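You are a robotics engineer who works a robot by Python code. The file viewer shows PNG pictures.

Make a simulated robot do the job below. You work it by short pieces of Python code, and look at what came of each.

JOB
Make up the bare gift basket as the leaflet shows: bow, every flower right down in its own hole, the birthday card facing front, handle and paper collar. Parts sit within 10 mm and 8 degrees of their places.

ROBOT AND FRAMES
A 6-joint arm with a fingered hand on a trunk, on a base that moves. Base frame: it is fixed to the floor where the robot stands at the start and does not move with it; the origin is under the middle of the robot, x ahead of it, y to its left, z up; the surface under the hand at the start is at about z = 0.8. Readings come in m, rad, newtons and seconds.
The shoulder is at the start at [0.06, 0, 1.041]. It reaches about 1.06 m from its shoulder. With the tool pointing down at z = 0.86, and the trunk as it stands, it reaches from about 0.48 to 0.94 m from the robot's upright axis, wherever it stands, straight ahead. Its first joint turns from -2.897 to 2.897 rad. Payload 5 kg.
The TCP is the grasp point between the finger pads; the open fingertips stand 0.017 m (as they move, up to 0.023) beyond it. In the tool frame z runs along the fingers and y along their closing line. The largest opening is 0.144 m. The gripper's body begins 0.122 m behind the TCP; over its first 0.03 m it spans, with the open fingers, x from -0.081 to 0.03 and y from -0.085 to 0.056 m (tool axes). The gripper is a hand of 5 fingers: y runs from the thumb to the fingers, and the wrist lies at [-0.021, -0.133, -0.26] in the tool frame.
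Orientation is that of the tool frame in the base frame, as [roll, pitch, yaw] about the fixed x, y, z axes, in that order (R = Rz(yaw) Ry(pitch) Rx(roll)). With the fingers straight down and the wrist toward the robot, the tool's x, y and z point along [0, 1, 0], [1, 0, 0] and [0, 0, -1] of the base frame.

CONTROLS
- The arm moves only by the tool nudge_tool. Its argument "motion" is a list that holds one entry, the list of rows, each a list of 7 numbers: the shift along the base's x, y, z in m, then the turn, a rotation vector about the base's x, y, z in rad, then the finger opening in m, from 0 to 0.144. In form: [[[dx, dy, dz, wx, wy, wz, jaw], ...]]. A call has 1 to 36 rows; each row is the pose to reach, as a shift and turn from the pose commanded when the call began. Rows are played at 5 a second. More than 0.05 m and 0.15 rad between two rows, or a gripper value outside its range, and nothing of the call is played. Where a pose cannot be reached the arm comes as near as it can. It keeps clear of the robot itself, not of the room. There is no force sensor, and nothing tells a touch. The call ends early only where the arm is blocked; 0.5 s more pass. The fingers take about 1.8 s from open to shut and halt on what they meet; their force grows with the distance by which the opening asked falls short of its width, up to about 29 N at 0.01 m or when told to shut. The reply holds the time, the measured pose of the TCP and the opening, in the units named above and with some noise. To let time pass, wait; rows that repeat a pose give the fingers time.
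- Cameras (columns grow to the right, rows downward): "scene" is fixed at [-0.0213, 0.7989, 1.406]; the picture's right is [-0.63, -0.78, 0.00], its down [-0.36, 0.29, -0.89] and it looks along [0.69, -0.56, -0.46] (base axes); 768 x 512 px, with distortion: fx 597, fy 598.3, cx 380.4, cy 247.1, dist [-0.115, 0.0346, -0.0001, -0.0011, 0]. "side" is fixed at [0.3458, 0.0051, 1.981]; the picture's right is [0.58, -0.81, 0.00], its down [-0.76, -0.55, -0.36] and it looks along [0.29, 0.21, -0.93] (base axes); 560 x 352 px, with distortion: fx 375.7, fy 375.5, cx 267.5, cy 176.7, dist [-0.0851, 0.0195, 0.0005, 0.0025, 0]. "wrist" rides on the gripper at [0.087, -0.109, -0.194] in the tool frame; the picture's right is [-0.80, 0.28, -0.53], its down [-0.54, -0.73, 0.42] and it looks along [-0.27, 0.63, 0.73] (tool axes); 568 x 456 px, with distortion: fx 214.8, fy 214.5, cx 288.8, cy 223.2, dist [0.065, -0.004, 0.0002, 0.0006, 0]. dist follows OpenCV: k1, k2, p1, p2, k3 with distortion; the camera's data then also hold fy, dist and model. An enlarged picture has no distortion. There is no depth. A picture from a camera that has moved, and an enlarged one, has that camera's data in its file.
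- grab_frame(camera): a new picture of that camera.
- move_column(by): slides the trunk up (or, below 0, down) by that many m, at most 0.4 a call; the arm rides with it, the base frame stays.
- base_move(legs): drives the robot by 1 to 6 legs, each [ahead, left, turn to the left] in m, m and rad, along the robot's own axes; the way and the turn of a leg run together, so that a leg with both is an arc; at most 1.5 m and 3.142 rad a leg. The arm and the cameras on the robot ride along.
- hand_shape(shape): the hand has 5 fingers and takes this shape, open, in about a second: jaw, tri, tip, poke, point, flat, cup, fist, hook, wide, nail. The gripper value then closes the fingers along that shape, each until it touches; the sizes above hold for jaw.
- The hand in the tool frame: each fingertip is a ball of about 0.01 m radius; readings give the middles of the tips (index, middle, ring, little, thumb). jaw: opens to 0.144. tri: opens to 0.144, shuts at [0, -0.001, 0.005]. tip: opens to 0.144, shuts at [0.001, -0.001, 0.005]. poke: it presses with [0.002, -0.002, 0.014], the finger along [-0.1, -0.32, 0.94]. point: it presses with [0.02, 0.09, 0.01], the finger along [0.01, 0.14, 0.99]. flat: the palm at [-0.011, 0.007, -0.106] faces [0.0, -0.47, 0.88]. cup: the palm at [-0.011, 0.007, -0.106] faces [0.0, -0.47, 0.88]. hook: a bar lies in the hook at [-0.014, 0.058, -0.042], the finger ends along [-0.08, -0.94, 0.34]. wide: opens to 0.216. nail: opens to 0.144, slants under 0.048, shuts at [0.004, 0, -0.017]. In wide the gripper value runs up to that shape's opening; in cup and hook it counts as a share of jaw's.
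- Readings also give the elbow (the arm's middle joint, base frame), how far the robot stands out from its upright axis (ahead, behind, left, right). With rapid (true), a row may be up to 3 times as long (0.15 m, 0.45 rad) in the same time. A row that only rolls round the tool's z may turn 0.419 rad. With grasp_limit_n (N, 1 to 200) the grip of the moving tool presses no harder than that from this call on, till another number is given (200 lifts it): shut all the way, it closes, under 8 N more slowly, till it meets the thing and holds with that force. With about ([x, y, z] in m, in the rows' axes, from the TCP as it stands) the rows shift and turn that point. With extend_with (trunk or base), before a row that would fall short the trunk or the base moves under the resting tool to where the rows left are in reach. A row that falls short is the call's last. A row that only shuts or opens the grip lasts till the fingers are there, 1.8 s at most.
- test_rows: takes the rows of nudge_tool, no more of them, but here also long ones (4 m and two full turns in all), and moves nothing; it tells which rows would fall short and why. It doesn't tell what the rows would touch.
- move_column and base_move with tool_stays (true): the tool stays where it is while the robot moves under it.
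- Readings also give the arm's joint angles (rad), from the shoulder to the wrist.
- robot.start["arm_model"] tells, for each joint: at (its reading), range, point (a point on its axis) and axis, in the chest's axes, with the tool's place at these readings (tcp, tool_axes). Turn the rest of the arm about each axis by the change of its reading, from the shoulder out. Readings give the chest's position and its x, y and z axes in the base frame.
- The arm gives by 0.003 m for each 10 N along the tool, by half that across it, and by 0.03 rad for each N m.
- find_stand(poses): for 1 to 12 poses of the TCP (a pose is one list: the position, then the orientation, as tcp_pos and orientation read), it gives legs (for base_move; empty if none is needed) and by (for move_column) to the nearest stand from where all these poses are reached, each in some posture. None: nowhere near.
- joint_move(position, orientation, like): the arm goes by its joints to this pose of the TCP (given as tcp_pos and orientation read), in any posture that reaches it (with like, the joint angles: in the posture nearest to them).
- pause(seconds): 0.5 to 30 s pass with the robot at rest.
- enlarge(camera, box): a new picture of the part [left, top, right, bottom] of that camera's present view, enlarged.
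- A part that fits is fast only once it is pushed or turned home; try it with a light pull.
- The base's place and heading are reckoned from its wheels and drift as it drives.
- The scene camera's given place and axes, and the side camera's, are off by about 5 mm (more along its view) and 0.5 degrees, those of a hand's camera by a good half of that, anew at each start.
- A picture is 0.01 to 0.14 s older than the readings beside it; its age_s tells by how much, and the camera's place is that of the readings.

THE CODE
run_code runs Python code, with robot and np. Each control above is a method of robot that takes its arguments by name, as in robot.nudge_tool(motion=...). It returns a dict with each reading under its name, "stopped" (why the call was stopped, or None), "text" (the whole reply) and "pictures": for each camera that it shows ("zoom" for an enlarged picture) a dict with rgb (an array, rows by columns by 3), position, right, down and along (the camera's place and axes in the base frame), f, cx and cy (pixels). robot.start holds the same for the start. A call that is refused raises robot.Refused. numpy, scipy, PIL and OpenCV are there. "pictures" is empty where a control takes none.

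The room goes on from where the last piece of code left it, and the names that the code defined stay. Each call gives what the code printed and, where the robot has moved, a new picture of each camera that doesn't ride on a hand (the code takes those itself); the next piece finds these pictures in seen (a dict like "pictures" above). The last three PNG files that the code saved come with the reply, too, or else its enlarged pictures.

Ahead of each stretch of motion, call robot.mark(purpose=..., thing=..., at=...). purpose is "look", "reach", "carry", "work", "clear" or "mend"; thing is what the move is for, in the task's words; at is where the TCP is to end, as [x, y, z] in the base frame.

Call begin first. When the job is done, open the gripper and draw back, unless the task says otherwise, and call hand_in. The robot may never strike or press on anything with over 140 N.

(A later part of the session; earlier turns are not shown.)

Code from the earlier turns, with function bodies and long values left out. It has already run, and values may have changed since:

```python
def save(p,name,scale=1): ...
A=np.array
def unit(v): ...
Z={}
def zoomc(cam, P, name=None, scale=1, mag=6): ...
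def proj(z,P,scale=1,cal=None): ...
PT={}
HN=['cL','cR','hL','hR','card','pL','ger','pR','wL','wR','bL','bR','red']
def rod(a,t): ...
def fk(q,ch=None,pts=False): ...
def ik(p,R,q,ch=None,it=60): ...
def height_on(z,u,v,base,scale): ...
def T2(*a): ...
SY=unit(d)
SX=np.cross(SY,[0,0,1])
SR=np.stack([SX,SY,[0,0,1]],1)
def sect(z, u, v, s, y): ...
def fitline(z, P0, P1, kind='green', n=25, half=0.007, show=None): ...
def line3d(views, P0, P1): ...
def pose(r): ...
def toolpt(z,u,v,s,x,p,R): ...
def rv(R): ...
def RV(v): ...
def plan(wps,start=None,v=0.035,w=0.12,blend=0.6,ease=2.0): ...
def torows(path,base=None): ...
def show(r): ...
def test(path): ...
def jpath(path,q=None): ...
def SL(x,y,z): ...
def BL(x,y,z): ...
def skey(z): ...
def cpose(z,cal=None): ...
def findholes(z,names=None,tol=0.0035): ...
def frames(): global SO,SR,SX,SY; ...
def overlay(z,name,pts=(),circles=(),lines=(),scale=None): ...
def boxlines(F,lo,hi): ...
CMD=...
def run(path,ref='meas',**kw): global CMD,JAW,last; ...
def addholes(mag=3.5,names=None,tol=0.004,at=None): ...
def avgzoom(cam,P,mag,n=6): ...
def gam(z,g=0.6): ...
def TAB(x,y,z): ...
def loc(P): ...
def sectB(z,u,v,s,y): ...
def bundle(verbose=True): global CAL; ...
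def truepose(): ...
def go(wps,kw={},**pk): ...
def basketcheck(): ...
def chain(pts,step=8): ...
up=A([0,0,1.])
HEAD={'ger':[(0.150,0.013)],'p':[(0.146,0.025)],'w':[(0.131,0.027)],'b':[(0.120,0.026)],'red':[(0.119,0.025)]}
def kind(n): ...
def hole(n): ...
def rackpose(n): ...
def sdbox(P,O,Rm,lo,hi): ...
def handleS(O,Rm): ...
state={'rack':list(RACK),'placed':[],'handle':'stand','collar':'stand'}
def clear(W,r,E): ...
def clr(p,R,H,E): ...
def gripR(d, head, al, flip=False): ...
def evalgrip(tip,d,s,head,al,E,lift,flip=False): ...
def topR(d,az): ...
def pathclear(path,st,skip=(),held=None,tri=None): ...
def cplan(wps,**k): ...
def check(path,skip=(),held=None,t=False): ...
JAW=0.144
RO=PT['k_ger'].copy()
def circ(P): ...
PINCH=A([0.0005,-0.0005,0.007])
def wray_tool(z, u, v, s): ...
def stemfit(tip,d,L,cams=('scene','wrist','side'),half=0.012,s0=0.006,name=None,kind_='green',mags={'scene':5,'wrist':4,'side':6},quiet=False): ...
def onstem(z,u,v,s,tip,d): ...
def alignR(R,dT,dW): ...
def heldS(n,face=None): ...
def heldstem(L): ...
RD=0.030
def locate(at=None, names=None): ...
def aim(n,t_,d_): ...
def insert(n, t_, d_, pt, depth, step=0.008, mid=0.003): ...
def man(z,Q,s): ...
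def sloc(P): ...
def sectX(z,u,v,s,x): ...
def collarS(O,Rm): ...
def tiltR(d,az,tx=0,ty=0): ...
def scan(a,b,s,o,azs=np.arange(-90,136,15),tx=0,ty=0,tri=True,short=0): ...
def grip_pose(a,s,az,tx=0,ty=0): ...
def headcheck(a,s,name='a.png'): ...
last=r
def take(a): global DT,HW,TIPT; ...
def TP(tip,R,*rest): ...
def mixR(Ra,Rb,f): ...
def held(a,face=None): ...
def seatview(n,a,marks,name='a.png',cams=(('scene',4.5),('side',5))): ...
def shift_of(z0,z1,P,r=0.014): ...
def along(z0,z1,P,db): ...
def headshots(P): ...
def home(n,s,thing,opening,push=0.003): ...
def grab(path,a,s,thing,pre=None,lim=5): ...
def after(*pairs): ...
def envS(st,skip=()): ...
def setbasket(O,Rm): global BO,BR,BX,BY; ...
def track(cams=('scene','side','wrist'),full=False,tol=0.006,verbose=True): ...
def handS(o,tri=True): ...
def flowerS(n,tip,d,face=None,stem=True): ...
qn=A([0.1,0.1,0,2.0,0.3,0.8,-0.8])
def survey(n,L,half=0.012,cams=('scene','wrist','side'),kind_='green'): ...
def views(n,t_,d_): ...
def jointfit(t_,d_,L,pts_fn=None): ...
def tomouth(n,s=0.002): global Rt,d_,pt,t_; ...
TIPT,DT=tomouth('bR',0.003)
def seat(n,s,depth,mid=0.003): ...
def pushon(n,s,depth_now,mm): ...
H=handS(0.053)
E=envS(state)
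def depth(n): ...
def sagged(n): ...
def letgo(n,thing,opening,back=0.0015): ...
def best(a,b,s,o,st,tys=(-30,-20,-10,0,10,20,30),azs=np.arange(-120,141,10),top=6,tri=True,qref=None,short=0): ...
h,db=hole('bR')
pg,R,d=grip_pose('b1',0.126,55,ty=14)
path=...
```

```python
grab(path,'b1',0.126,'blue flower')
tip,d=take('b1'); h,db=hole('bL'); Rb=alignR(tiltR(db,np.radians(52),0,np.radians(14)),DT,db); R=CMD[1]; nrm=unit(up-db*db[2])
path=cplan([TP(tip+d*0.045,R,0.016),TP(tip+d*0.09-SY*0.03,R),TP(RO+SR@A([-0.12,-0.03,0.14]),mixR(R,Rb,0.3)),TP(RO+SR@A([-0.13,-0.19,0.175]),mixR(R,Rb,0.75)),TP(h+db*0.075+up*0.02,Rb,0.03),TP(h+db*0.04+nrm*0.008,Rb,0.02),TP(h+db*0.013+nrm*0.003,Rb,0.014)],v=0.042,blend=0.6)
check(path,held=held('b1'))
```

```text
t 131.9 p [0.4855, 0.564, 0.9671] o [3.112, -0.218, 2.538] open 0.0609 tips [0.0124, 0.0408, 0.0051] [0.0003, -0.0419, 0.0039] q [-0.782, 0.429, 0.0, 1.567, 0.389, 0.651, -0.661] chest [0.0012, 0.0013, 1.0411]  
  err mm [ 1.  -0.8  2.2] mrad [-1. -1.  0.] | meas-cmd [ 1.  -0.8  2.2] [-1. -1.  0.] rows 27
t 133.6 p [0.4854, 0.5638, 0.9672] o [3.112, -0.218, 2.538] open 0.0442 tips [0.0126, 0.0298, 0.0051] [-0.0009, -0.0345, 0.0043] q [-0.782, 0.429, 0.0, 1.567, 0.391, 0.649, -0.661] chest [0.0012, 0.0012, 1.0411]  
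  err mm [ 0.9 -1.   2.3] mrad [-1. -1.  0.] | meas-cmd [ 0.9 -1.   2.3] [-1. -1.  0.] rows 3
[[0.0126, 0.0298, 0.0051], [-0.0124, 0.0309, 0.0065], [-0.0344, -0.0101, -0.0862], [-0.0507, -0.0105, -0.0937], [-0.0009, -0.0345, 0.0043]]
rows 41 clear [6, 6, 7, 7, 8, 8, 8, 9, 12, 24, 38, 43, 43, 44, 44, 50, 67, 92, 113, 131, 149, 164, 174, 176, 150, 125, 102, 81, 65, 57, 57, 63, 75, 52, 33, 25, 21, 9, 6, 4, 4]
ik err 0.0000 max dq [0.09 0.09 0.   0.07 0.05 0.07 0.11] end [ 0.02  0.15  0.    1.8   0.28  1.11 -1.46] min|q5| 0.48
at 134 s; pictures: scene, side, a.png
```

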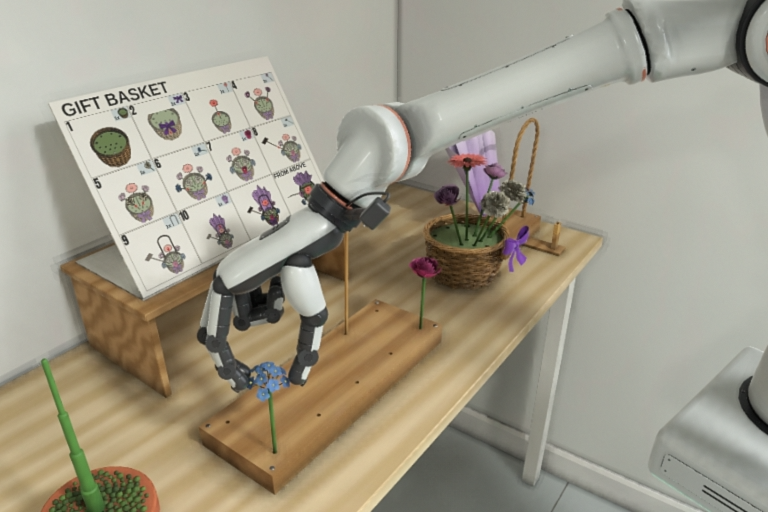

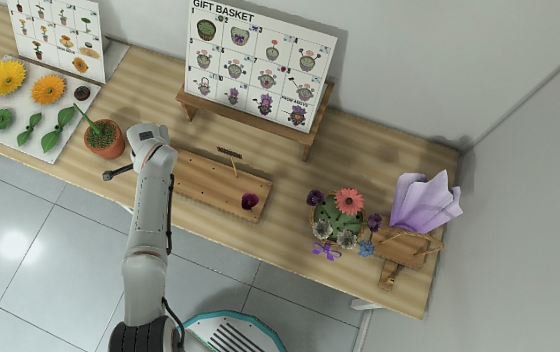

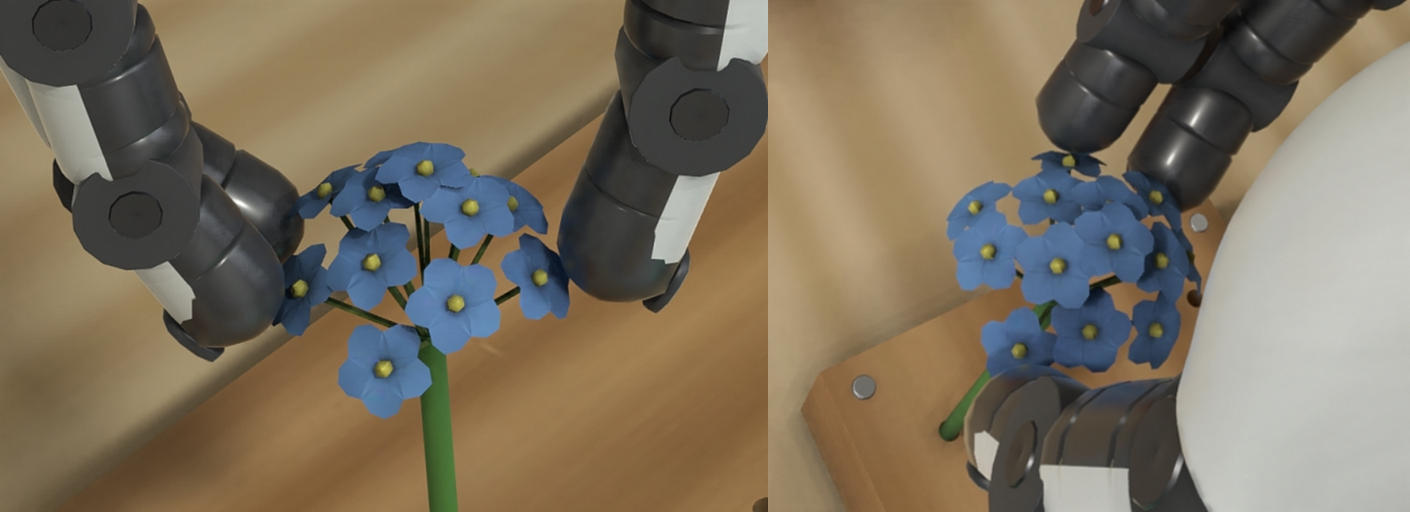

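```python
print(TIPT,DT,CMD[0],tip,d,JAW); print(h,db); print(A([p for p,_,_ in path])[::4]); print(np.degrees(np.linalg.norm(rv(Rb@R.T))))
print(A([j for _,_,j in path])[:5])
save(np.zeros((8,8,3),np.uint8),'a.png')
```

```text
[-0.0977  0.0066  0.1056] [ 0.6354 -0.05   -0.6469] [0.4845 0.5648 0.9649] [0.4885 0.5672 0.8023] [-0.0372 -0.0098  0.9993] 0.0
[0.6598 0.0347 0.8755] [-0.4857  0.4252  0.7637]
[[0.4809 0.5666 0.965 ]
 [0.4275 0.5932 0.9666]
 [0.3707 0.6215 0.9683]
 [0.3138 0.6498 0.9699]
 [0.2773 0.6436 1.0061]
 [0.2956 0.4976 1.0786]
 [0.3353 0.344  1.1046]
 [0.4186 0.2587 1.0908]
 [0.5041 0.1772 1.0751]
 [0.5699 0.1156 1.0404]
 [0.5887 0.0991 1.    ]]
11.784431930572843
[0. 0. 0. 0. 0.]
at 134 s; pictures: a.png
```

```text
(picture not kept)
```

```python
def ortho(M):
    u,s,vt=np.linalg.svd(M); return u@vt
CMD[1]=ortho(CMD[1]); print('meas-cmd mrad',rv(pose(last)[1]@CMD[1].T)*1000, 'vs grip',rv(CMD[1]@grip_pose('b1',0.126,55,ty=14)[1].T)*1000)
_run=run
def run(path,ref='cmd',**kw):
    r=_run([(p,ortho(R),j) for p,R,j in path],ref=ref,**kw); CMD[1]=ortho(CMD[1]); return r
tip,d=take('b1'); print(TIPT,DT); h,db=hole('bL'); Rb=alignR(tiltR(db,np.radians(52),0,np.radians(14)),DT,db); R=CMD[1]; nrm=unit(up-db*db[2])
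path=cplan([TP(tip+d*0.045,R,0.016),TP(tip+d*0.09-SY*0.03,R),TP(RO+SR@A([-0.12,-0.03,0.14]),mixR(R,Rb,0.3)),TP(RO+SR@A([-0.13,-0.19,0.175]),mixR(R,Rb,0.75)),TP(h+db*0.075+up*0.02,Rb,0.03),TP(h+db*0.04+nrm*0.008,Rb,0.02),TP(h+db*0.013+nrm*0.003,Rb,0.014)],v=0.042,blend=0.6)
check(path,held=held('b1'))
```

```text
meas-cmd mrad [-1.1897 -0.8629  0.4649] vs grip [-0. -0.  0.]
[-0.0372 -0.0005  0.1584] [ 0.2419 -0.     -0.9703]
rows 23 clear [-18, -22, -7, 11, 36, 62, 84, 104, 111, 71, 34, 28, 33, 45, 65, 53, 34, 25, 21, 9, 6, 4, 3]
ik err 0.0000 max dq [0.05 0.08 0.   0.07 0.09 0.07 0.06] end [-0.19 -0.16  0.    2.16  0.14  0.48 -1.19] min|q5| 0.48
at 134 s; pictures: none, as the robot has not moved
```

```python
robot.mark(purpose='carry',thing='blue flower',at=(h-db*0.045-Rb@TIPT).tolist())
run(path)
def survey(n,L,half=0.012):
    track(); pt,Rt=truepose()
    t_,d_,zs=stemfit(pt+Rt@TIPT,Rt@DT,L,half=half); t_,d_=jointfit(t_,d_,L); pt,Rt=truepose(); print('true-cmd',np.round((pt-CMD[0])*1000,1)); aim(n,t_,d_)
    views(n,t_,d_); print('in hand: tip',np.round((t_-pt)@Rt*1000,1),'was',np.round(TIPT*1000,1))
    return t_,d_,pt,Rt
t_,d_,pt,Rt=survey('bL',0.115,half=0.015)
```

```text
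t 138.6 p [0.5784, 0.1076, 1.0128] o [-3.103, 0.455, 2.48] open 0.0436 tips [0.0134, 0.0296, 0.0054] [-0.0007, -0.0349, 0.0045] q [-0.187, -0.161, 0.0, 2.159, 0.138, 0.487, -1.189] chest [0.0003, 0.0005, 1.0408]  
  err mm [ 0.6  0.4 -0.2] mrad [ 2.  0. -2.] | meas-cmd [ 0.6  0.4 -0.2] [ 2.  0. -2.] rows 23
track [('sc', 'cL'), ('sc', 'cR'), ('wr', 'red')] rms 0.02 | basket from start: mm [0.4 3.4 0. ] deg [ 0.06  0.05 -3.11]
stem pts [('scene', 26), ('wrist', 22), ('side', 30)] rms mm 0.19
   scene 32 px rms 0.73   wrist 31 px rms 0.68   side 38 px rms 0.45 holes ['red'] station [-0.3 -0.  -0.1 -0.4 -0.7 -0.4]
true-cmd [ 0.3  0.3 -0.5]
tip above hole 12.5 mm, off [ 0.2 -2.5  1.8] angle 1.7 deg
in hand: tip [-37.7  -2.2 158.5] was [-37.2  -0.5 158.4]
at 139 s; pictures: scene, side, a.png
```

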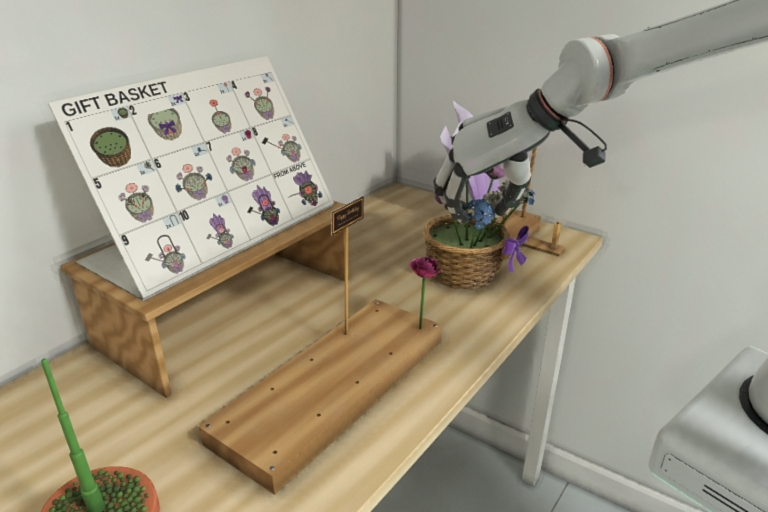

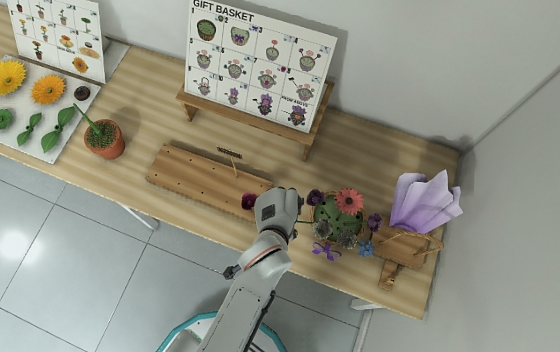

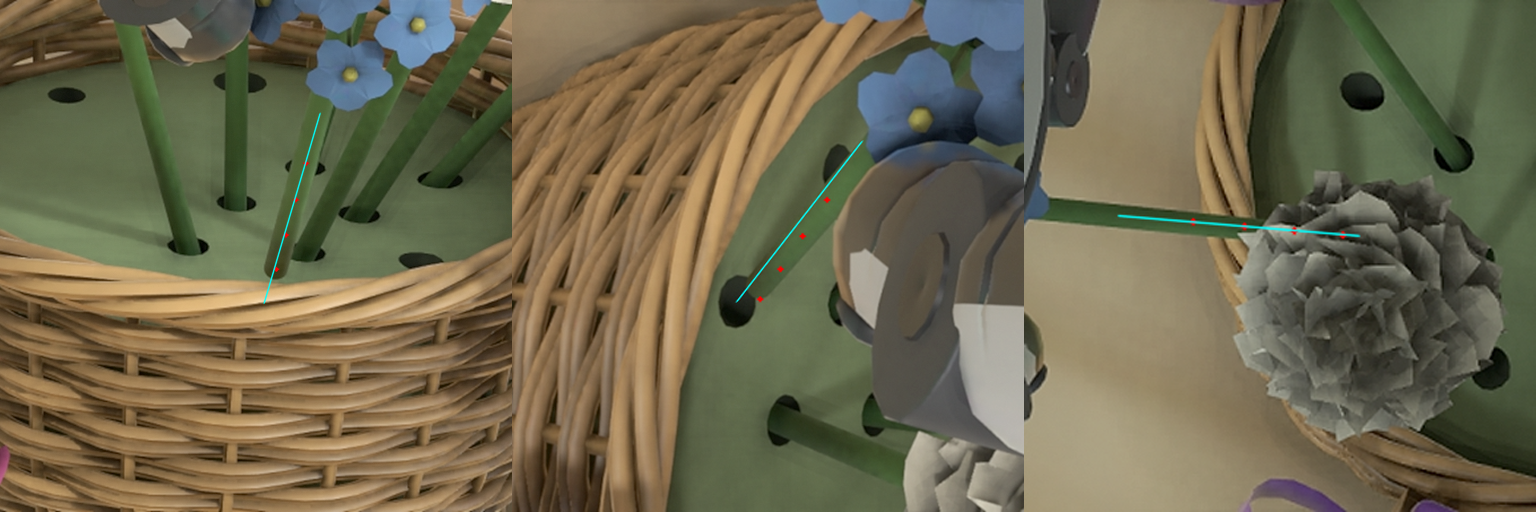

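```python
seat('bL',0.124,0.047,mid=0.005)
H=handS(0.055); E=envS(state); print([round(clr(CMD[0]+db*x,CMD[1],H,E)*1000,1) for x in np.arange(0,0.07,0.01)])
seatview('bL','b1',[0.095,0.133],cams=(('scene',4.5),('side',5)))
```

```text
clear [40, 36, 31, 26, 21, 17, 14, 11, 9, 8]
t 141.1 p [0.6074, 0.0807, 0.9695] o [-3.114, 0.43, 2.482] open 0.0444 tips [0.0134, 0.0296, 0.0054] [0.0002, -0.0347, 0.0038] q [-0.091, -0.033, 0.0, 2.145, 0.461, 0.426, -1.532] chest [0.0004, 0.0004, 1.0408]  
  err mm [0.3 0.1 1. ] mrad [-0.  1. -4.] | meas-cmd [0.3 0.1 1. ] [-0.  1. -4.] rows 10
slip in hand mm -0.2 (0.71)
[[0.0134, 0.0296, 0.0054], [-0.0124, 0.0302, 0.005], [-0.0356, -0.0061, -0.0913], [-0.0525, -0.0086, -0.0976], [0.0002, -0.0347, 0.0038]]
track [('sc', 'cL'), ('si', 'card'), ('wr', 'red')] rms 0.07 | basket from start: mm [0.4 3.5 0. ] deg [ 0.06  0.05 -3.04]
[np.float64(8.1), np.float64(11.4), np.float64(15.6), np.float64(19.0), np.float64(23.6), np.float64(29.3), np.float64(36.2), np.float64(44.0)]
at 141 s; pictures: scene, side, a.png
```

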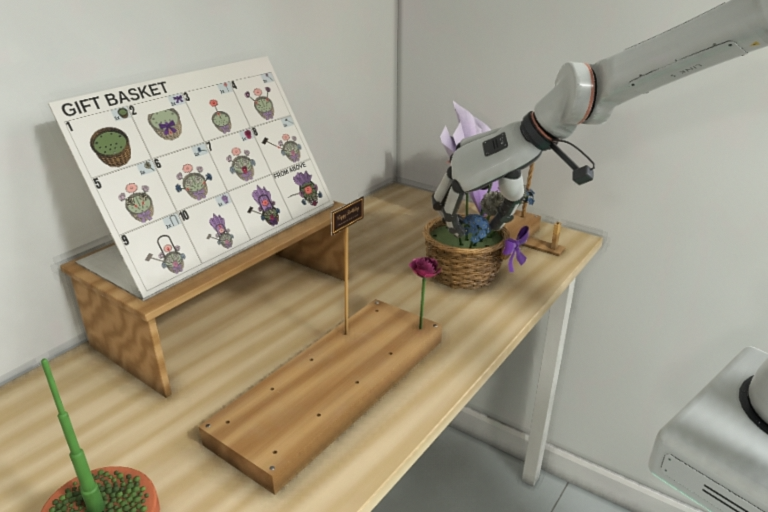

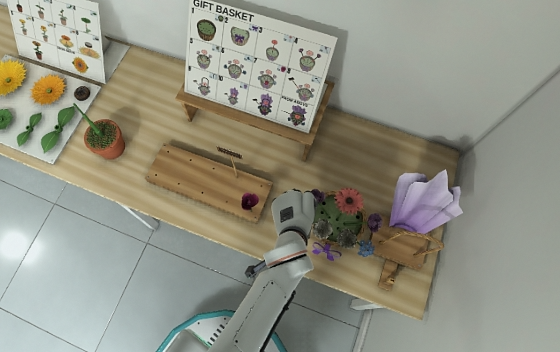

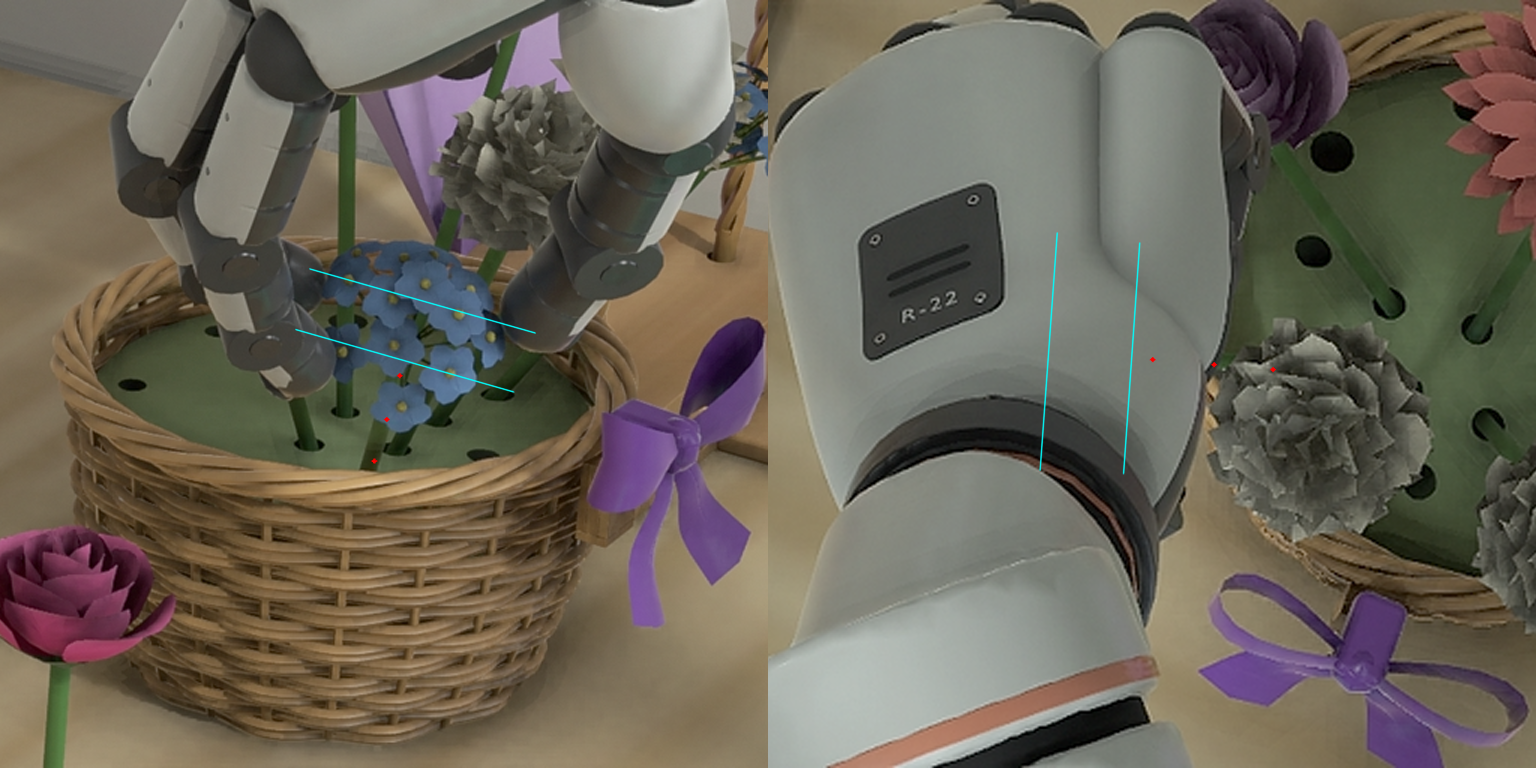

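```python
def headshots(P): return [zoomc(c,P,mag=6) for c in('scene','side')]
pushon('bL',0.126,0.046,0.0025)
save(np.zeros((8,8,3),np.uint8),'a.png')
```

```text
t 141.9 p [0.608, 0.0794, 0.9686] o [-3.114, 0.43, 2.482] open 0.0451 tips [0.0117, 0.0297, 0.0069] [0.0002, -0.0347, 0.0038] q [-0.087, -0.031, 0.0, 2.143, 0.469, 0.426, -1.545] chest [0.0002, 0.0005, 1.0408]  
  err mm [-0.3 -0.1  2. ] mrad [-0.  1. -4.] | meas-cmd [-0.3 -0.1  2. ] [-0.  1. -4.] rows 2
slip in hand mm 0.4 (0.95)
head moved [(0.98, 0.97), (-2.01, 0.99)]
[[0.0117, 0.0297, 0.0069], [-0.0124, 0.0302, 0.005], [-0.0356, -0.0061, -0.0913], [-0.0525, -0.0086, -0.0976], [0.0002, -0.0347, 0.0038]]
track [('sc', 'cL'), ('si', 'card'), ('wr', 'red')] rms 0.04 | basket from start: mm [0.4 3.5 0. ] deg [ 0.06  0.05 -3.09]
at 142 s; pictures: scene, side, a.png
```

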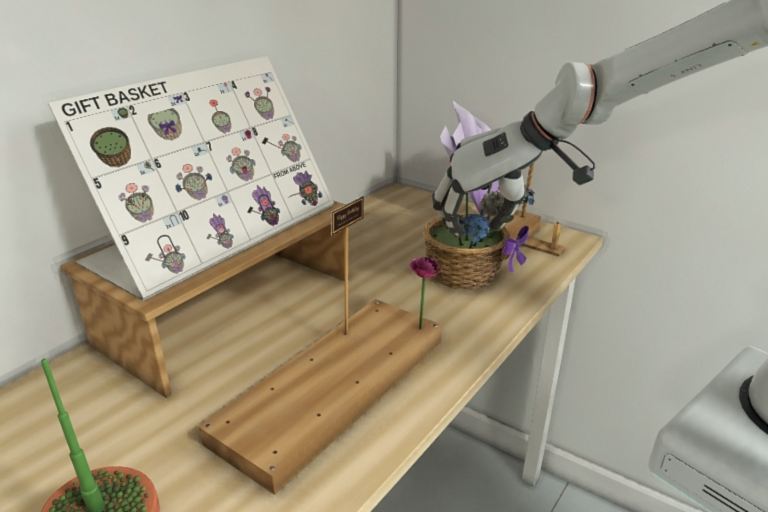

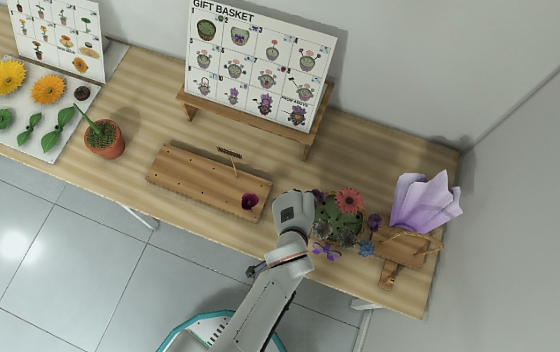

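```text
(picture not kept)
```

```python
letgo('bL','blue flower',0.055)
HEAD['red']=[(0.118,0.025)]
best('red','red',0.118,0.053,state,tys=(-20,-10,0,10,20),azs=np.r_[np.arange(-110,-50,5),np.arange(80,131,5)],top=14,qref=A([-0.2,-0.1,0,2.3,-1.2,0.8,2.4]))
best('red','red',0.118,0.053,state,tys=(-20,-10,0,10,20),azs=np.r_[np.arange(-110,-50,5),np.arange(80,131,5)],top=10,tri=False,qref=A([-0.2,-0.1,0,2.3,-1.2,0.8,2.4]))
tip,d=rackpose('red'); z=zoomc('scene',tip+d*0.148,mag=12)
overlay(z,'a.png',pts=[tip+d*(RD+s) for s in np.arange(0.10,0.141,0.01)],scale=0.8)
```

```text
t 143.4 p [0.6089, 0.0782, 0.9688] o [-3.114, 0.43, 2.482] open 0.0562 tips [0.0132, 0.0369, 0.0052] [-0.0001, -0.0389, 0.0038] q [-0.086, -0.03, 0.0, 2.145, 0.476, 0.424, -1.552] chest [0.0004, 0.0004, 1.0408]  
  err mm [ 0.6 -1.3  2.2] mrad [-0.  1. -4.] | meas-cmd [ 0.6 -1.3  2.2] [-0.  1. -4.] rows 1
track [('sc', 'cL'), ('si', 'card'), ('wr', 'red')] rms 0.07 | basket from start: mm [0.5 3.4 0. ] deg [ 0.06  0.05 -2.98]
red -> red tri
   clear 6 ty 20 az -85 [-0.24 -0.09  0.    2.57 -2.11  0.87  3.  ] UNREACH [12. 37.  8.]
   clear 6 ty 0 az -85 [-0.21 -0.11  0.    2.38 -1.4   0.8   2.62]  [12. 37.  8.]
   clear 6 ty 10 az -85 [-0.23 -0.12  0.    2.49 -1.74  0.78  3.  ] UNREACH [12. 37.  8.]
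   clear 5 ty -20 az 110 [0.51 0.16 0.   2.19 0.83 1.44 2.31]  [-12.  38.   8.]
   clear 5 ty -10 az -85 [-0.2  -0.06  0.    2.24 -1.17  0.91  2.23]  [  0. -44.  -7.]
   clear 4 ty 10 az 110 [0.34 0.21 0.   1.87 0.36 1.46 3.  ] UNREACH [  0. -44.  -7.]
   clear 4 ty -10 az 110 [0.46 0.14 0.   2.1  0.69 1.39 2.6 ]  [-12.  38.   8.]
   clear 4 ty 0 az 110 [0.4  0.16 0.   2.   0.53 1.4  2.87]  [-12.  38.   8.]
   clear 3 ty 10 az -90 [-0.24 -0.11  0.    2.46 -1.62  0.8   3.  ] UNREACH [  0. -38.   7.]
   clear 3 ty 20 az -90 [-0.27 -0.09  0.    2.56 -1.97  0.87  3.  ] UNREACH [  0. -38.   7.]
   clear 3 ty 20 az -80 [-0.21 -0.09  0.    2.57 -2.24  0.87  3.  ] UNREACH [12. 37.  8.]
   clear 3 ty -20 az 115 [0.51 0.17 0.   2.15 0.76 1.45 2.29]  [  0. -38.   7.]
   clear 3 ty -10 az 115 [0.44 0.15 0.   2.07 0.63 1.4  2.58]  [  0. -38.   7.]
   clear 3 ty 0 az -90 [-0.21 -0.09  0.    2.34 -1.31  0.83  2.59]  [  0. -41.  -0.]
red -> red tip
   clear 11 ty -10 az 100 [0.48 0.13 0.   2.17 0.83 1.36 2.65]  [ 1. 36.  8.]
   clear 11 ty 0 az 100 [0.43 0.15 0.   2.05 0.66 1.38 2.92]  [ 1. 39.  1.]
   clear 10 ty -20 az 100 [0.52 0.14 0.   2.26 0.97 1.41 2.35]  [ 1. 36.  8.]
   clear 10 ty 10 az -75 [-0.19 -0.13  0.    2.56 -2.    0.74  3.  ] UNREACH [ 1. 36.  8.]
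   clear 10 ty 20 az -75 [-0.18 -0.09  0.    2.57 -2.37  0.88  3.  ] UNREACH [ 1. 36.  8.]
   clear 10 ty 10 az -80 [-0.22 -0.13  0.    2.53 -1.86  0.75  3.  ] UNREACH [  0. -38.   7.]
   clear 10 ty 20 az -80 [-0.21 -0.09  0.    2.57 -2.24  0.87  3.  ] UNREACH [  0. -38.   7.]
   clear 10 ty 0 az -80 [-0.21 -0.12  0.    2.41 -1.5   0.77  2.65]  [  0. -41.  -0.]
   clear 9 ty 0 az -75 [-0.2  -0.13  0.    2.44 -1.61  0.74  2.69]  [ 1. 39.  1.]
   clear 9 ty -20 az 105 [0.52 0.15 0.   2.23 0.9  1.42 2.33]  [  0. -38.   7.]
at 143 s; pictures: scene, side, a.png
```

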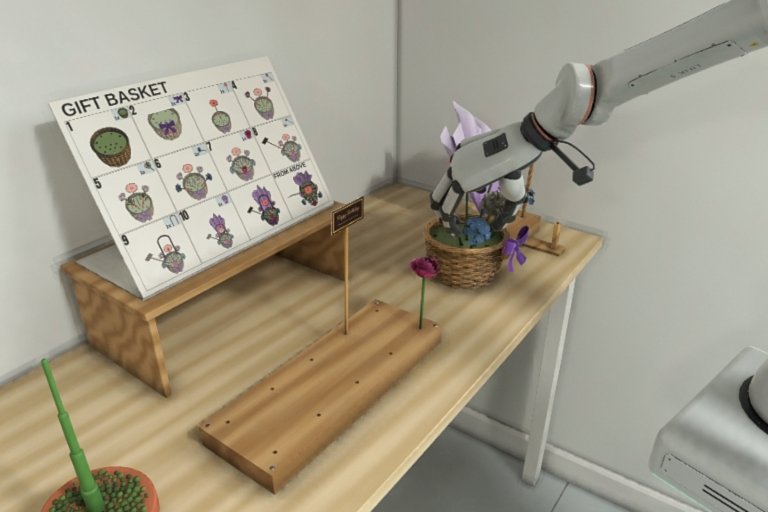

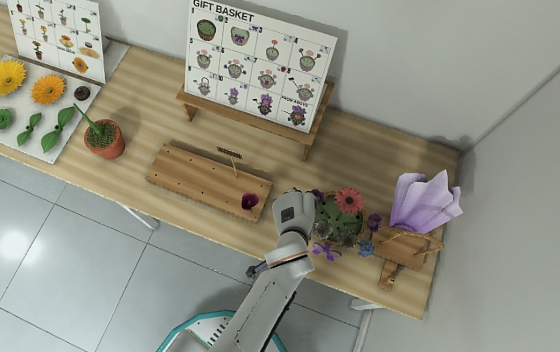

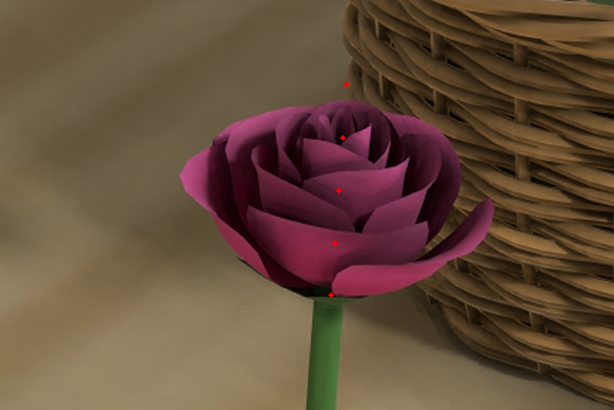

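```python
best('red','red',0.121,0.052,state,tys=(-8,-4,0),azs=np.arange(-90,-77,2),top=5,qref=A([-0.2,-0.1,0,2.3,-1.2,0.8,2.4]))
h,db=hole('bL'); pg,R,d=grip_pose('red',0.121,-15,ty=-5); HW=0
path=cplan([(CMD[0]+db*0.055,None,0.055,0.016),((CMD[0]+db*0.055+pg)/2+up*0.065,mixR(CMD[1],R,0.55),0.058),(pg+d*0.06,R,0.062),(pg,R,0.060,0.018)],v=0.04,w=0.09)
check(path,skip=('red','bL'))
```

```text
red -> red tri
   clear 6 ty 0 az -86 [-0.21 -0.11  0.    2.37 -1.38  0.81  2.6 ]  [  0. -40.  -0.]
   clear 6 ty -4 az -86 [-0.21 -0.1   0.    2.32 -1.27  0.85  2.44]  [  0. -40.  -0.]
   clear 5 ty -4 az -84 [-0.21 -0.1   0.    2.33 -1.31  0.83  2.45]  [12. 40.  1.]
   clear 5 ty 0 az -84 [-0.21 -0.12  0.    2.39 -1.41  0.8   2.62]  [12. 36.  8.]
   clear 5 ty -8 az -86 [-0.2  -0.07  0.    2.27 -1.19  0.9   2.29]  [  0. -40.  -0.]
rows 23 clear [8, 10, 15, 21, 27, 33, 37, 42, 48, 54, 61, 67, 73, 77, 70, 65, 59, 54, 51, 49, 48, 48, 48]
ik err 0.0000 max dq [0.04 0.03 0.   0.02 0.16 0.06 0.25] end [-0.63  0.13  0.    1.96 -1.06  0.94  1.13] min|q5| 0.43
at 143 s; pictures: none, as the robot has not moved
```

```python
path=cplan([(CMD[0]+db*0.055,None,0.055,0.016),((CMD[0]+db*0.055+pg)/2+up*0.065,mixR(CMD[1],R,0.55),0.058),(pg+d*0.06,R,0.062),(pg,R,0.060,0.018)],v=0.04,w=0.115)
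grab(path,'red',0.118,'red rose'); track(cams=('scene','side'))
tip,d=take('red'); h,db=hole('red'); Rb=alignR(tiltR(db,np.radians(-85.5),0,np.radians(-5)),DT,db); R=CMD[1]; nrm=unit(up-db*db[2])
path=cplan([TP(tip+d*0.045,R,0.016),TP(tip+d*0.085-SX*0.02-SY*0.03,mixR(R,Rb,0.1)),TP(BL(-165,90,70),mixR(R,Rb,0.6)),TP(h+db*0.085-BX*0.015+BY*0.01,Rb,0.03),TP(h+db*0.045+nrm*0.003,Rb,0.02),TP(h+db*0.013+nrm*0.002,Rb,0.014)],v=0.04,blend=0.6)
check(path,held=held('red'))
print(test(path+[(h-db*0.045-Rb@TIPT,Rb,0)]).split('\n')[0])
```

```text
t 147.9 p [0.5707, 0.2362, 0.9597] o [3.108, 0.069, 1.308] open 0.0615 tips [0.013, 0.041, 0.0062] [0.0009, -0.042, 0.0033] q [-0.628, 0.126, 0.0, 1.963, -1.058, 0.944, 1.122] chest [0.0004, 0.0009, 1.0408]  
  err mm [ 0.4 -1.  -0.5] mrad [-1.  0.  2.] | meas-cmd [ 0.4 -1.  -0.5] [-1.  0.  2.] rows 20
t 149.8 p [0.5711, 0.2366, 0.9602] o [3.107, 0.07, 1.304] open 0.0452 tips [0.0121, 0.0316, 0.0053] [-0.0002, -0.0347, 0.0044] q [-0.628, 0.126, 0.0, 1.962, -1.059, 0.944, 1.122] chest [0.0005, 0.0009, 1.0408]  
  err mm [ 0.8 -0.6 -0. ] mrad [-2. -1. -2.] | meas-cmd [ 0.8 -0.6 -0. ] [-2. -1. -2.] rows 3
[[0.0121, 0.0316, 0.0053], [-0.0124, 0.0326, 0.0047], [-0.035, -0.0092, -0.0888], [-0.0514, -0.0092, -0.0967], [-0.0002, -0.0347, 0.0044]]
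track [('si', 'card')] rms 0.00 | basket from start: mm [0.5 3.6 0. ] deg [ 0.06  0.05 -2.99]
rows 22 clear [-18, -22, -8, 8, 28, 48, 66, 62, 55, 54, 54, 56, 47, 33, 25, 23, 19, 13, 6, 6, 6, 6]
ik err 0.0000 max dq [0.05 0.09 0.   0.08 0.02 0.05 0.12] end [-0.2  -0.26  0.    2.34 -1.17  0.94  2.21] min|q5| 0.94
every row is in reach
at 150 s; pictures: scene, side, a.png
```

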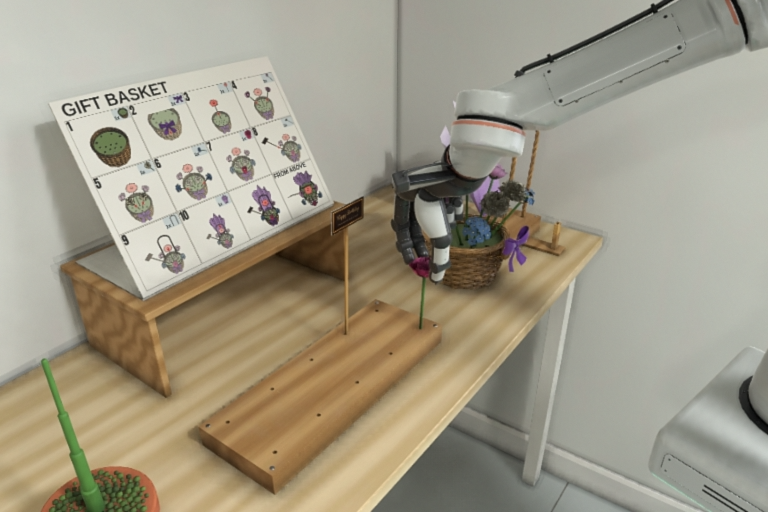

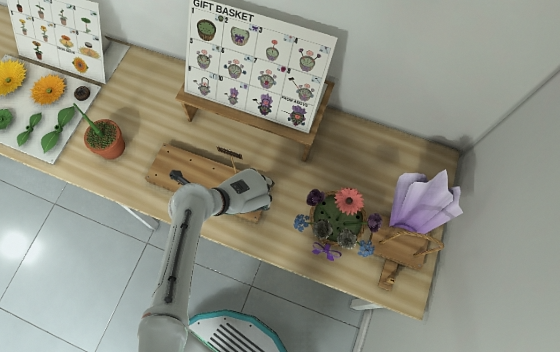

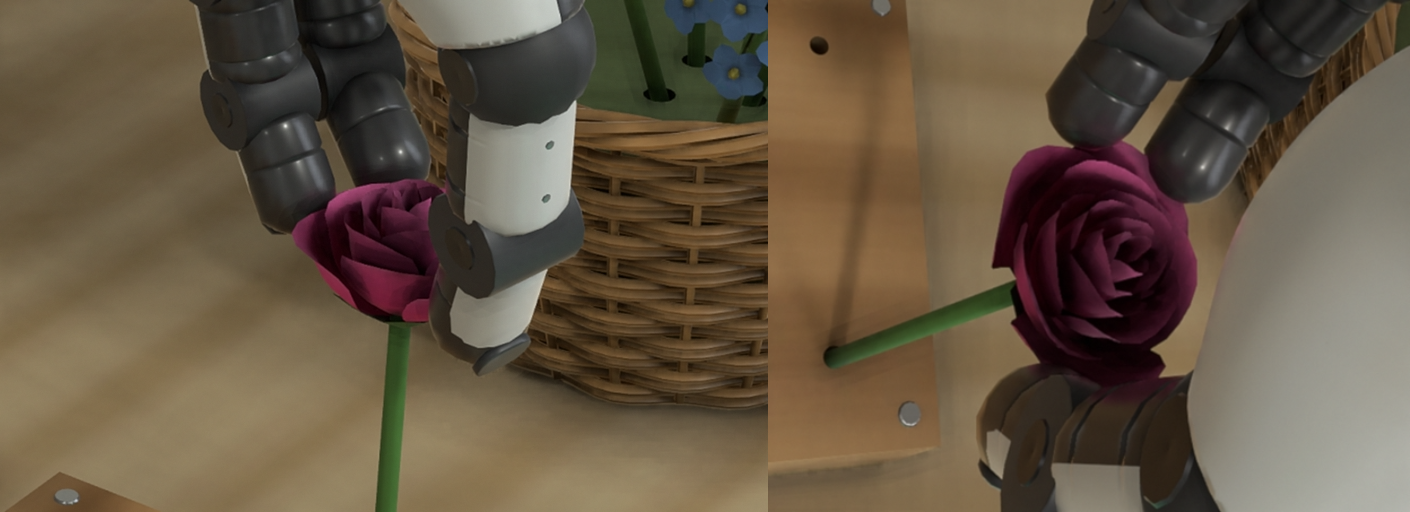

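```python
robot.mark(purpose='carry',thing='red rose',at=(h-db*0.044-Rb@TIPT).tolist())
run(path)
t_,d_,pt,Rt=survey('red',0.11)
z=zoomc('wrist',BO,mag=3); overlay(gam(z,0.8),'b.png',pts=[PT[n] for n in HN],scale=1.8)
```

```text
t 155.3 p [0.5497, -0.0305, 1.0108] o [-3.029, -0.574, 0.052] open 0.0465 tips [0.0121, 0.0316, 0.0053] [-0.0002, -0.0347, 0.0044] q [-0.197, -0.265, 0.0, 2.339, -1.159, 0.942, 2.192] chest [0.0001, 0.0003, 1.0408]  
  err mm [0.2 0.2 0.5] mrad [2. 5. 3.] | meas-cmd [0.2 0.2 0.5] [2. 5. 3.] rows 22
track [('sc', 'cL'), ('sc', 'cR'), ('si', 'card'), ('wr', 'cL'), ('wr', 'card')] rms 0.14 | basket from start: mm [0.4 3.6 0. ] deg [ 0.06  0.05 -3.21]
stem pts [('scene', 50), ('wrist', 43), ('side', 39)] rms mm 0.20
   scene 60 px rms 0.20   wrist 52 px rms 0.47   side 50 px rms 0.52 holes ['cL', 'card'] station [ 0.8  1.   0.1 -0.5  1.4 -1. ]
true-cmd [-1.3  0.5 -0.3]
tip above hole 13.5 mm, off [-2.1  1.6 -1.7] angle 1.4 deg
in hand: tip [ 10.9  -0.5 157.5] was [ 13.7  -0.5 157.4]
at 155 s; pictures: scene, side, a.png, b.png
```

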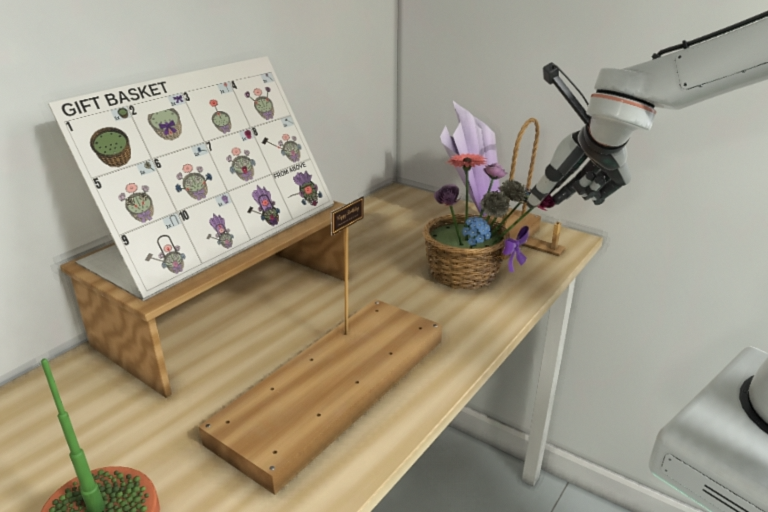

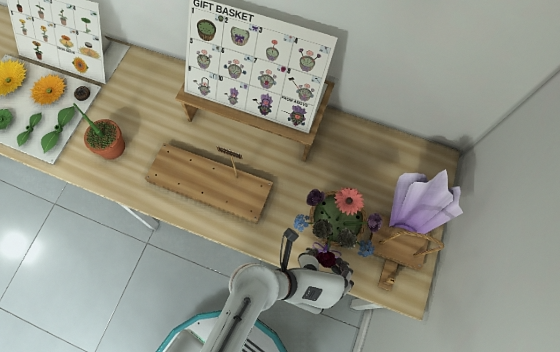

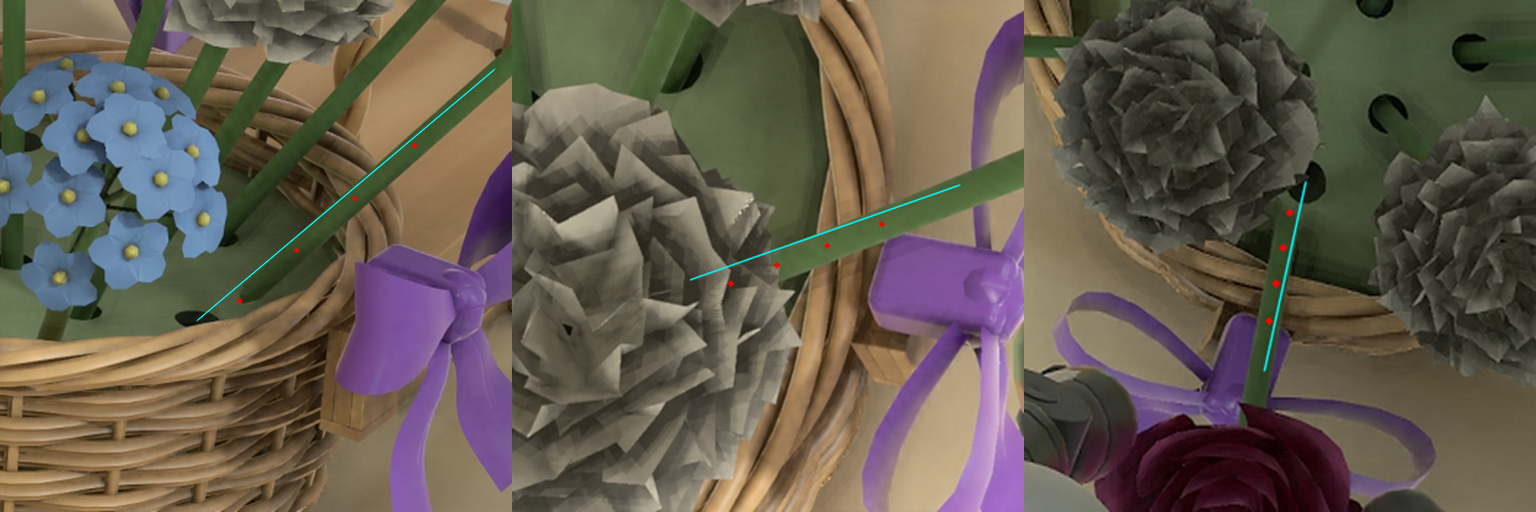

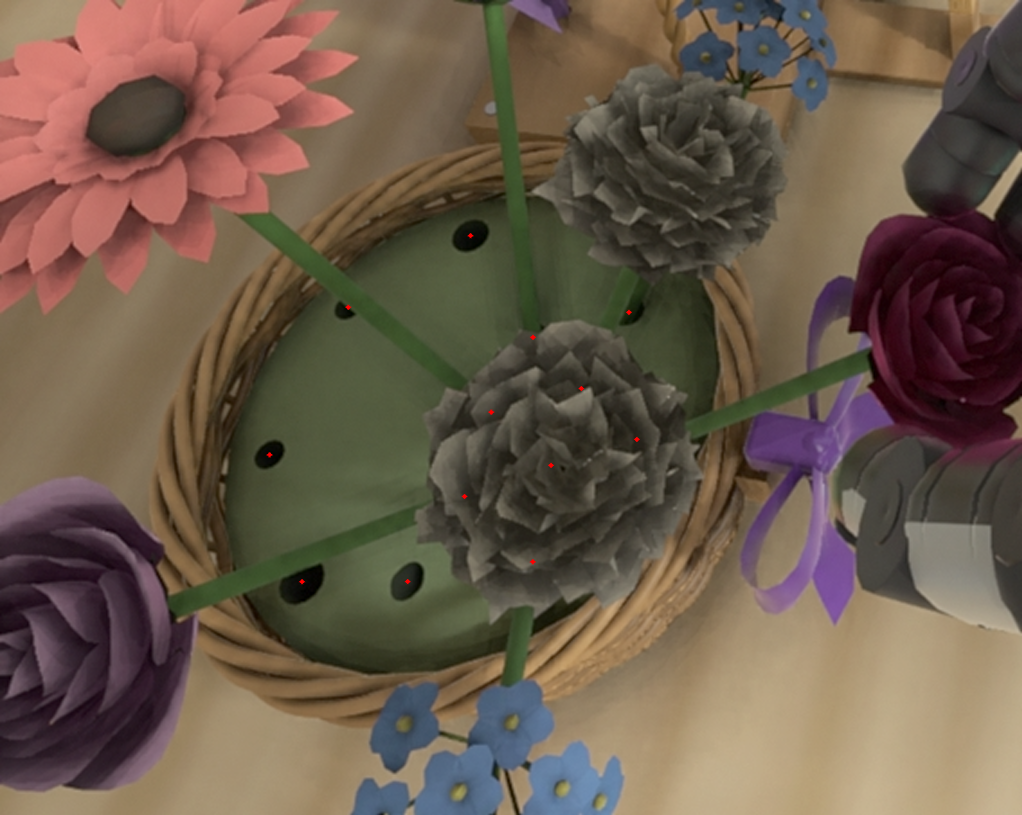

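```python
HW=0.046
print(pathclear(insert('red',t_,d_,pt,0.047,mid=0.005),state,held=np.zeros((0,4))))
seat('red',0.118,0.047,mid=0.005)
H=handS(0.053); E=envS(state); print([round(clr(CMD[0]+db*x,CMD[1],H,E)*1000,1) for x in np.arange(0,0.07,0.01)])
seatview('red','red',[0.092,0.122],cams=(('scene',4.5),('side',5)))
```

```text
[32, 28, 23, 18, 13, 9, 6, 4, 4, 3]
clear [34, 31, 26, 21, 16, 13, 9, 7, 4, 4]
t 157.5 p [0.5848, -0.0225, 0.9637] o [-3.036, -0.599, 0.051] open 0.0469 tips [0.0121, 0.0316, 0.0053] [-0.0002, -0.0347, 0.0044] q [-0.208, -0.091, 0.0, 2.32, -1.293, 0.845, 2.452] chest [-0.0001, 0.0003, 1.0408]  
  err mm [-1.   0.1  1.1] mrad [-0.  3.  4.] | meas-cmd [-1.   0.1  1.1] [-0.  3.  4.] rows 10
slip in hand mm 0.6 (0.94)
[[0.0121, 0.0316, 0.0053], [-0.0119, 0.0318, 0.0053], [-0.0357, -0.0075, -0.0909], [-0.052, -0.0081, -0.0994], [-0.0002, -0.0347, 0.0044]]
track [('sc', 'cL'), ('sc', 'cR'), ('si', 'card'), ('wr', 'cL'), ('wr', 'cR'), ('wr', 'card')] rms 0.12 | basket from start: mm [0.4 3.6 0. ] deg [ 0.06  0.05 -3.21]
[np.float64(3.9), np.float64(5.6), np.float64(8.4), np.float64(13.2), np.float64(19.3), np.float64(26.4), np.float64(34.2), np.float64(42.4)]
at 158 s; pictures: scene, side, a.png
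```

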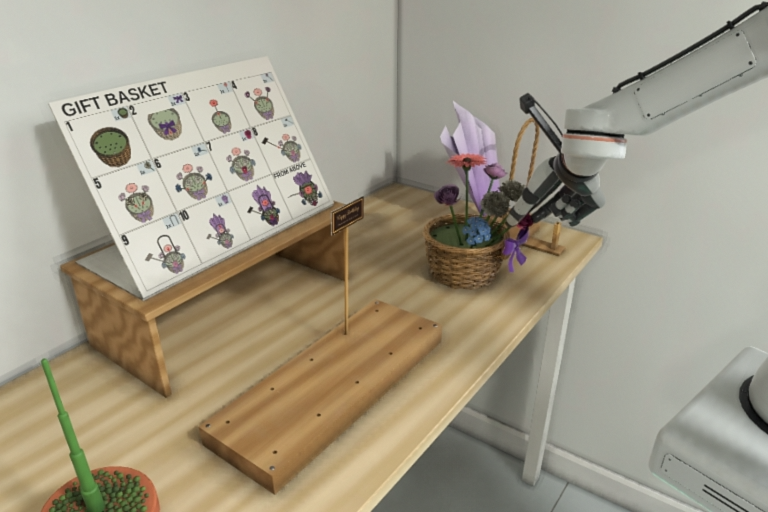

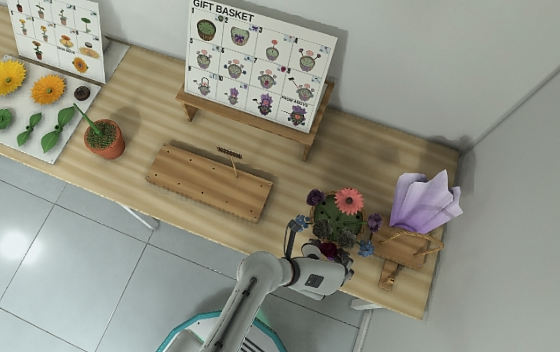

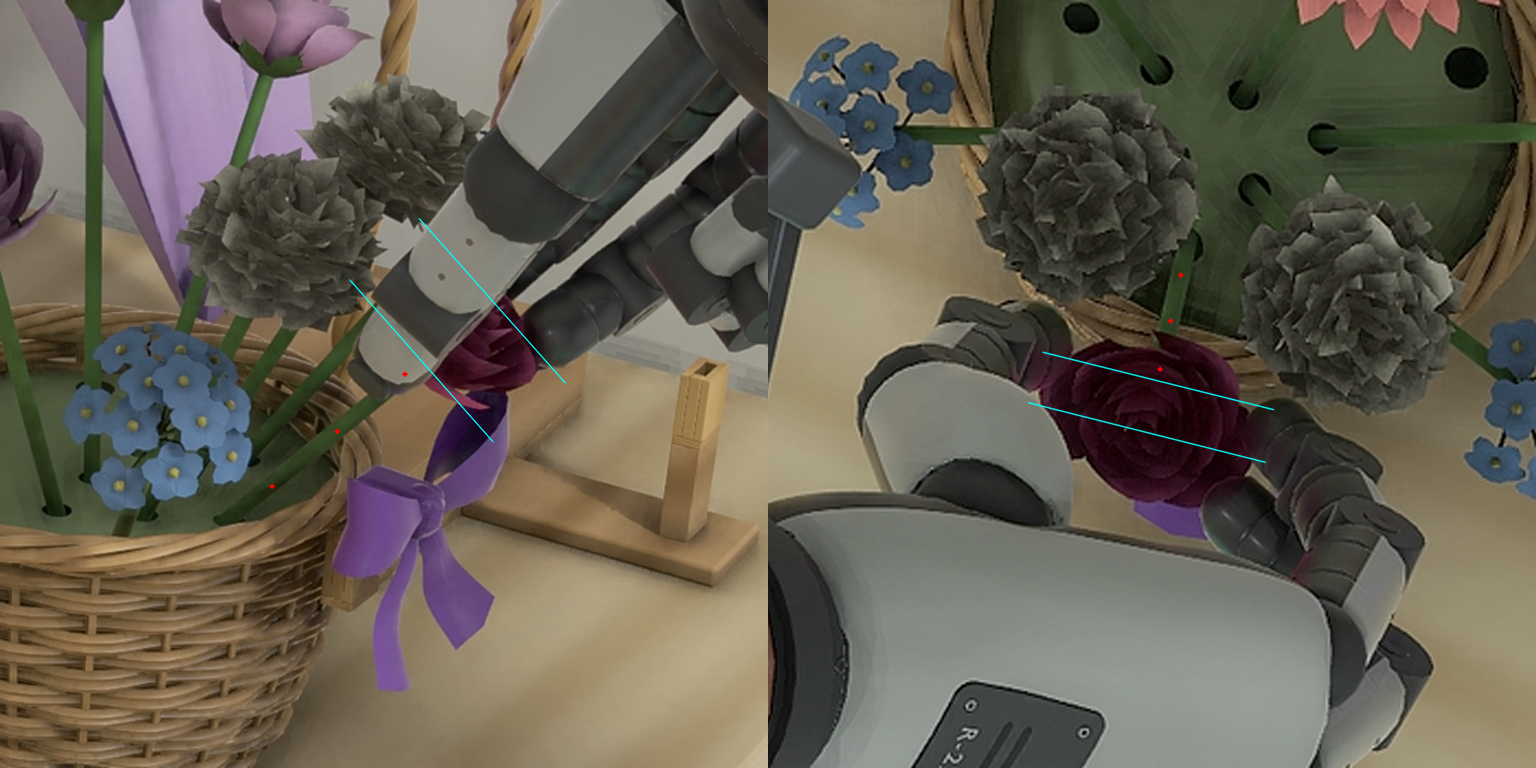

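```python
letgo('red','red rose',0.055)
tip,d=rackpose('card'); c=tip+d*(RD+0.212)
Z['sc_c']=zoomc('scene',c,'a.png',1.3,mag=10); Z['si_c']=zoomc('side',c,'b.png',1.6,mag=14)
```

```text
t 159.0 p [0.5864, -0.0224, 0.9622] o [-3.036, -0.599, 0.051] open 0.0549 tips [0.0123, 0.0375, 0.0059] [0.0003, -0.0396, 0.0042] q [-0.208, -0.089, 0.0, 2.318, -1.295, 0.843, 2.456] chest [0.0003, 0.0003, 1.0408]  
  err mm [ 0.6  0.2 -0.4] mrad [-0.  3.  4.] | meas-cmd [ 0.6  0.2 -0.4] [-0.  3.  4.] rows 1
track [('sc', 'cL'), ('sc', 'cR'), ('si', 'card'), ('wr', 'card')] rms 0.08 | basket from start: mm [0.4 3.6 0. ] deg [ 0.06  0.05 -3.17]
at 159 s; pictures: scene, side, a.png, b.png
```

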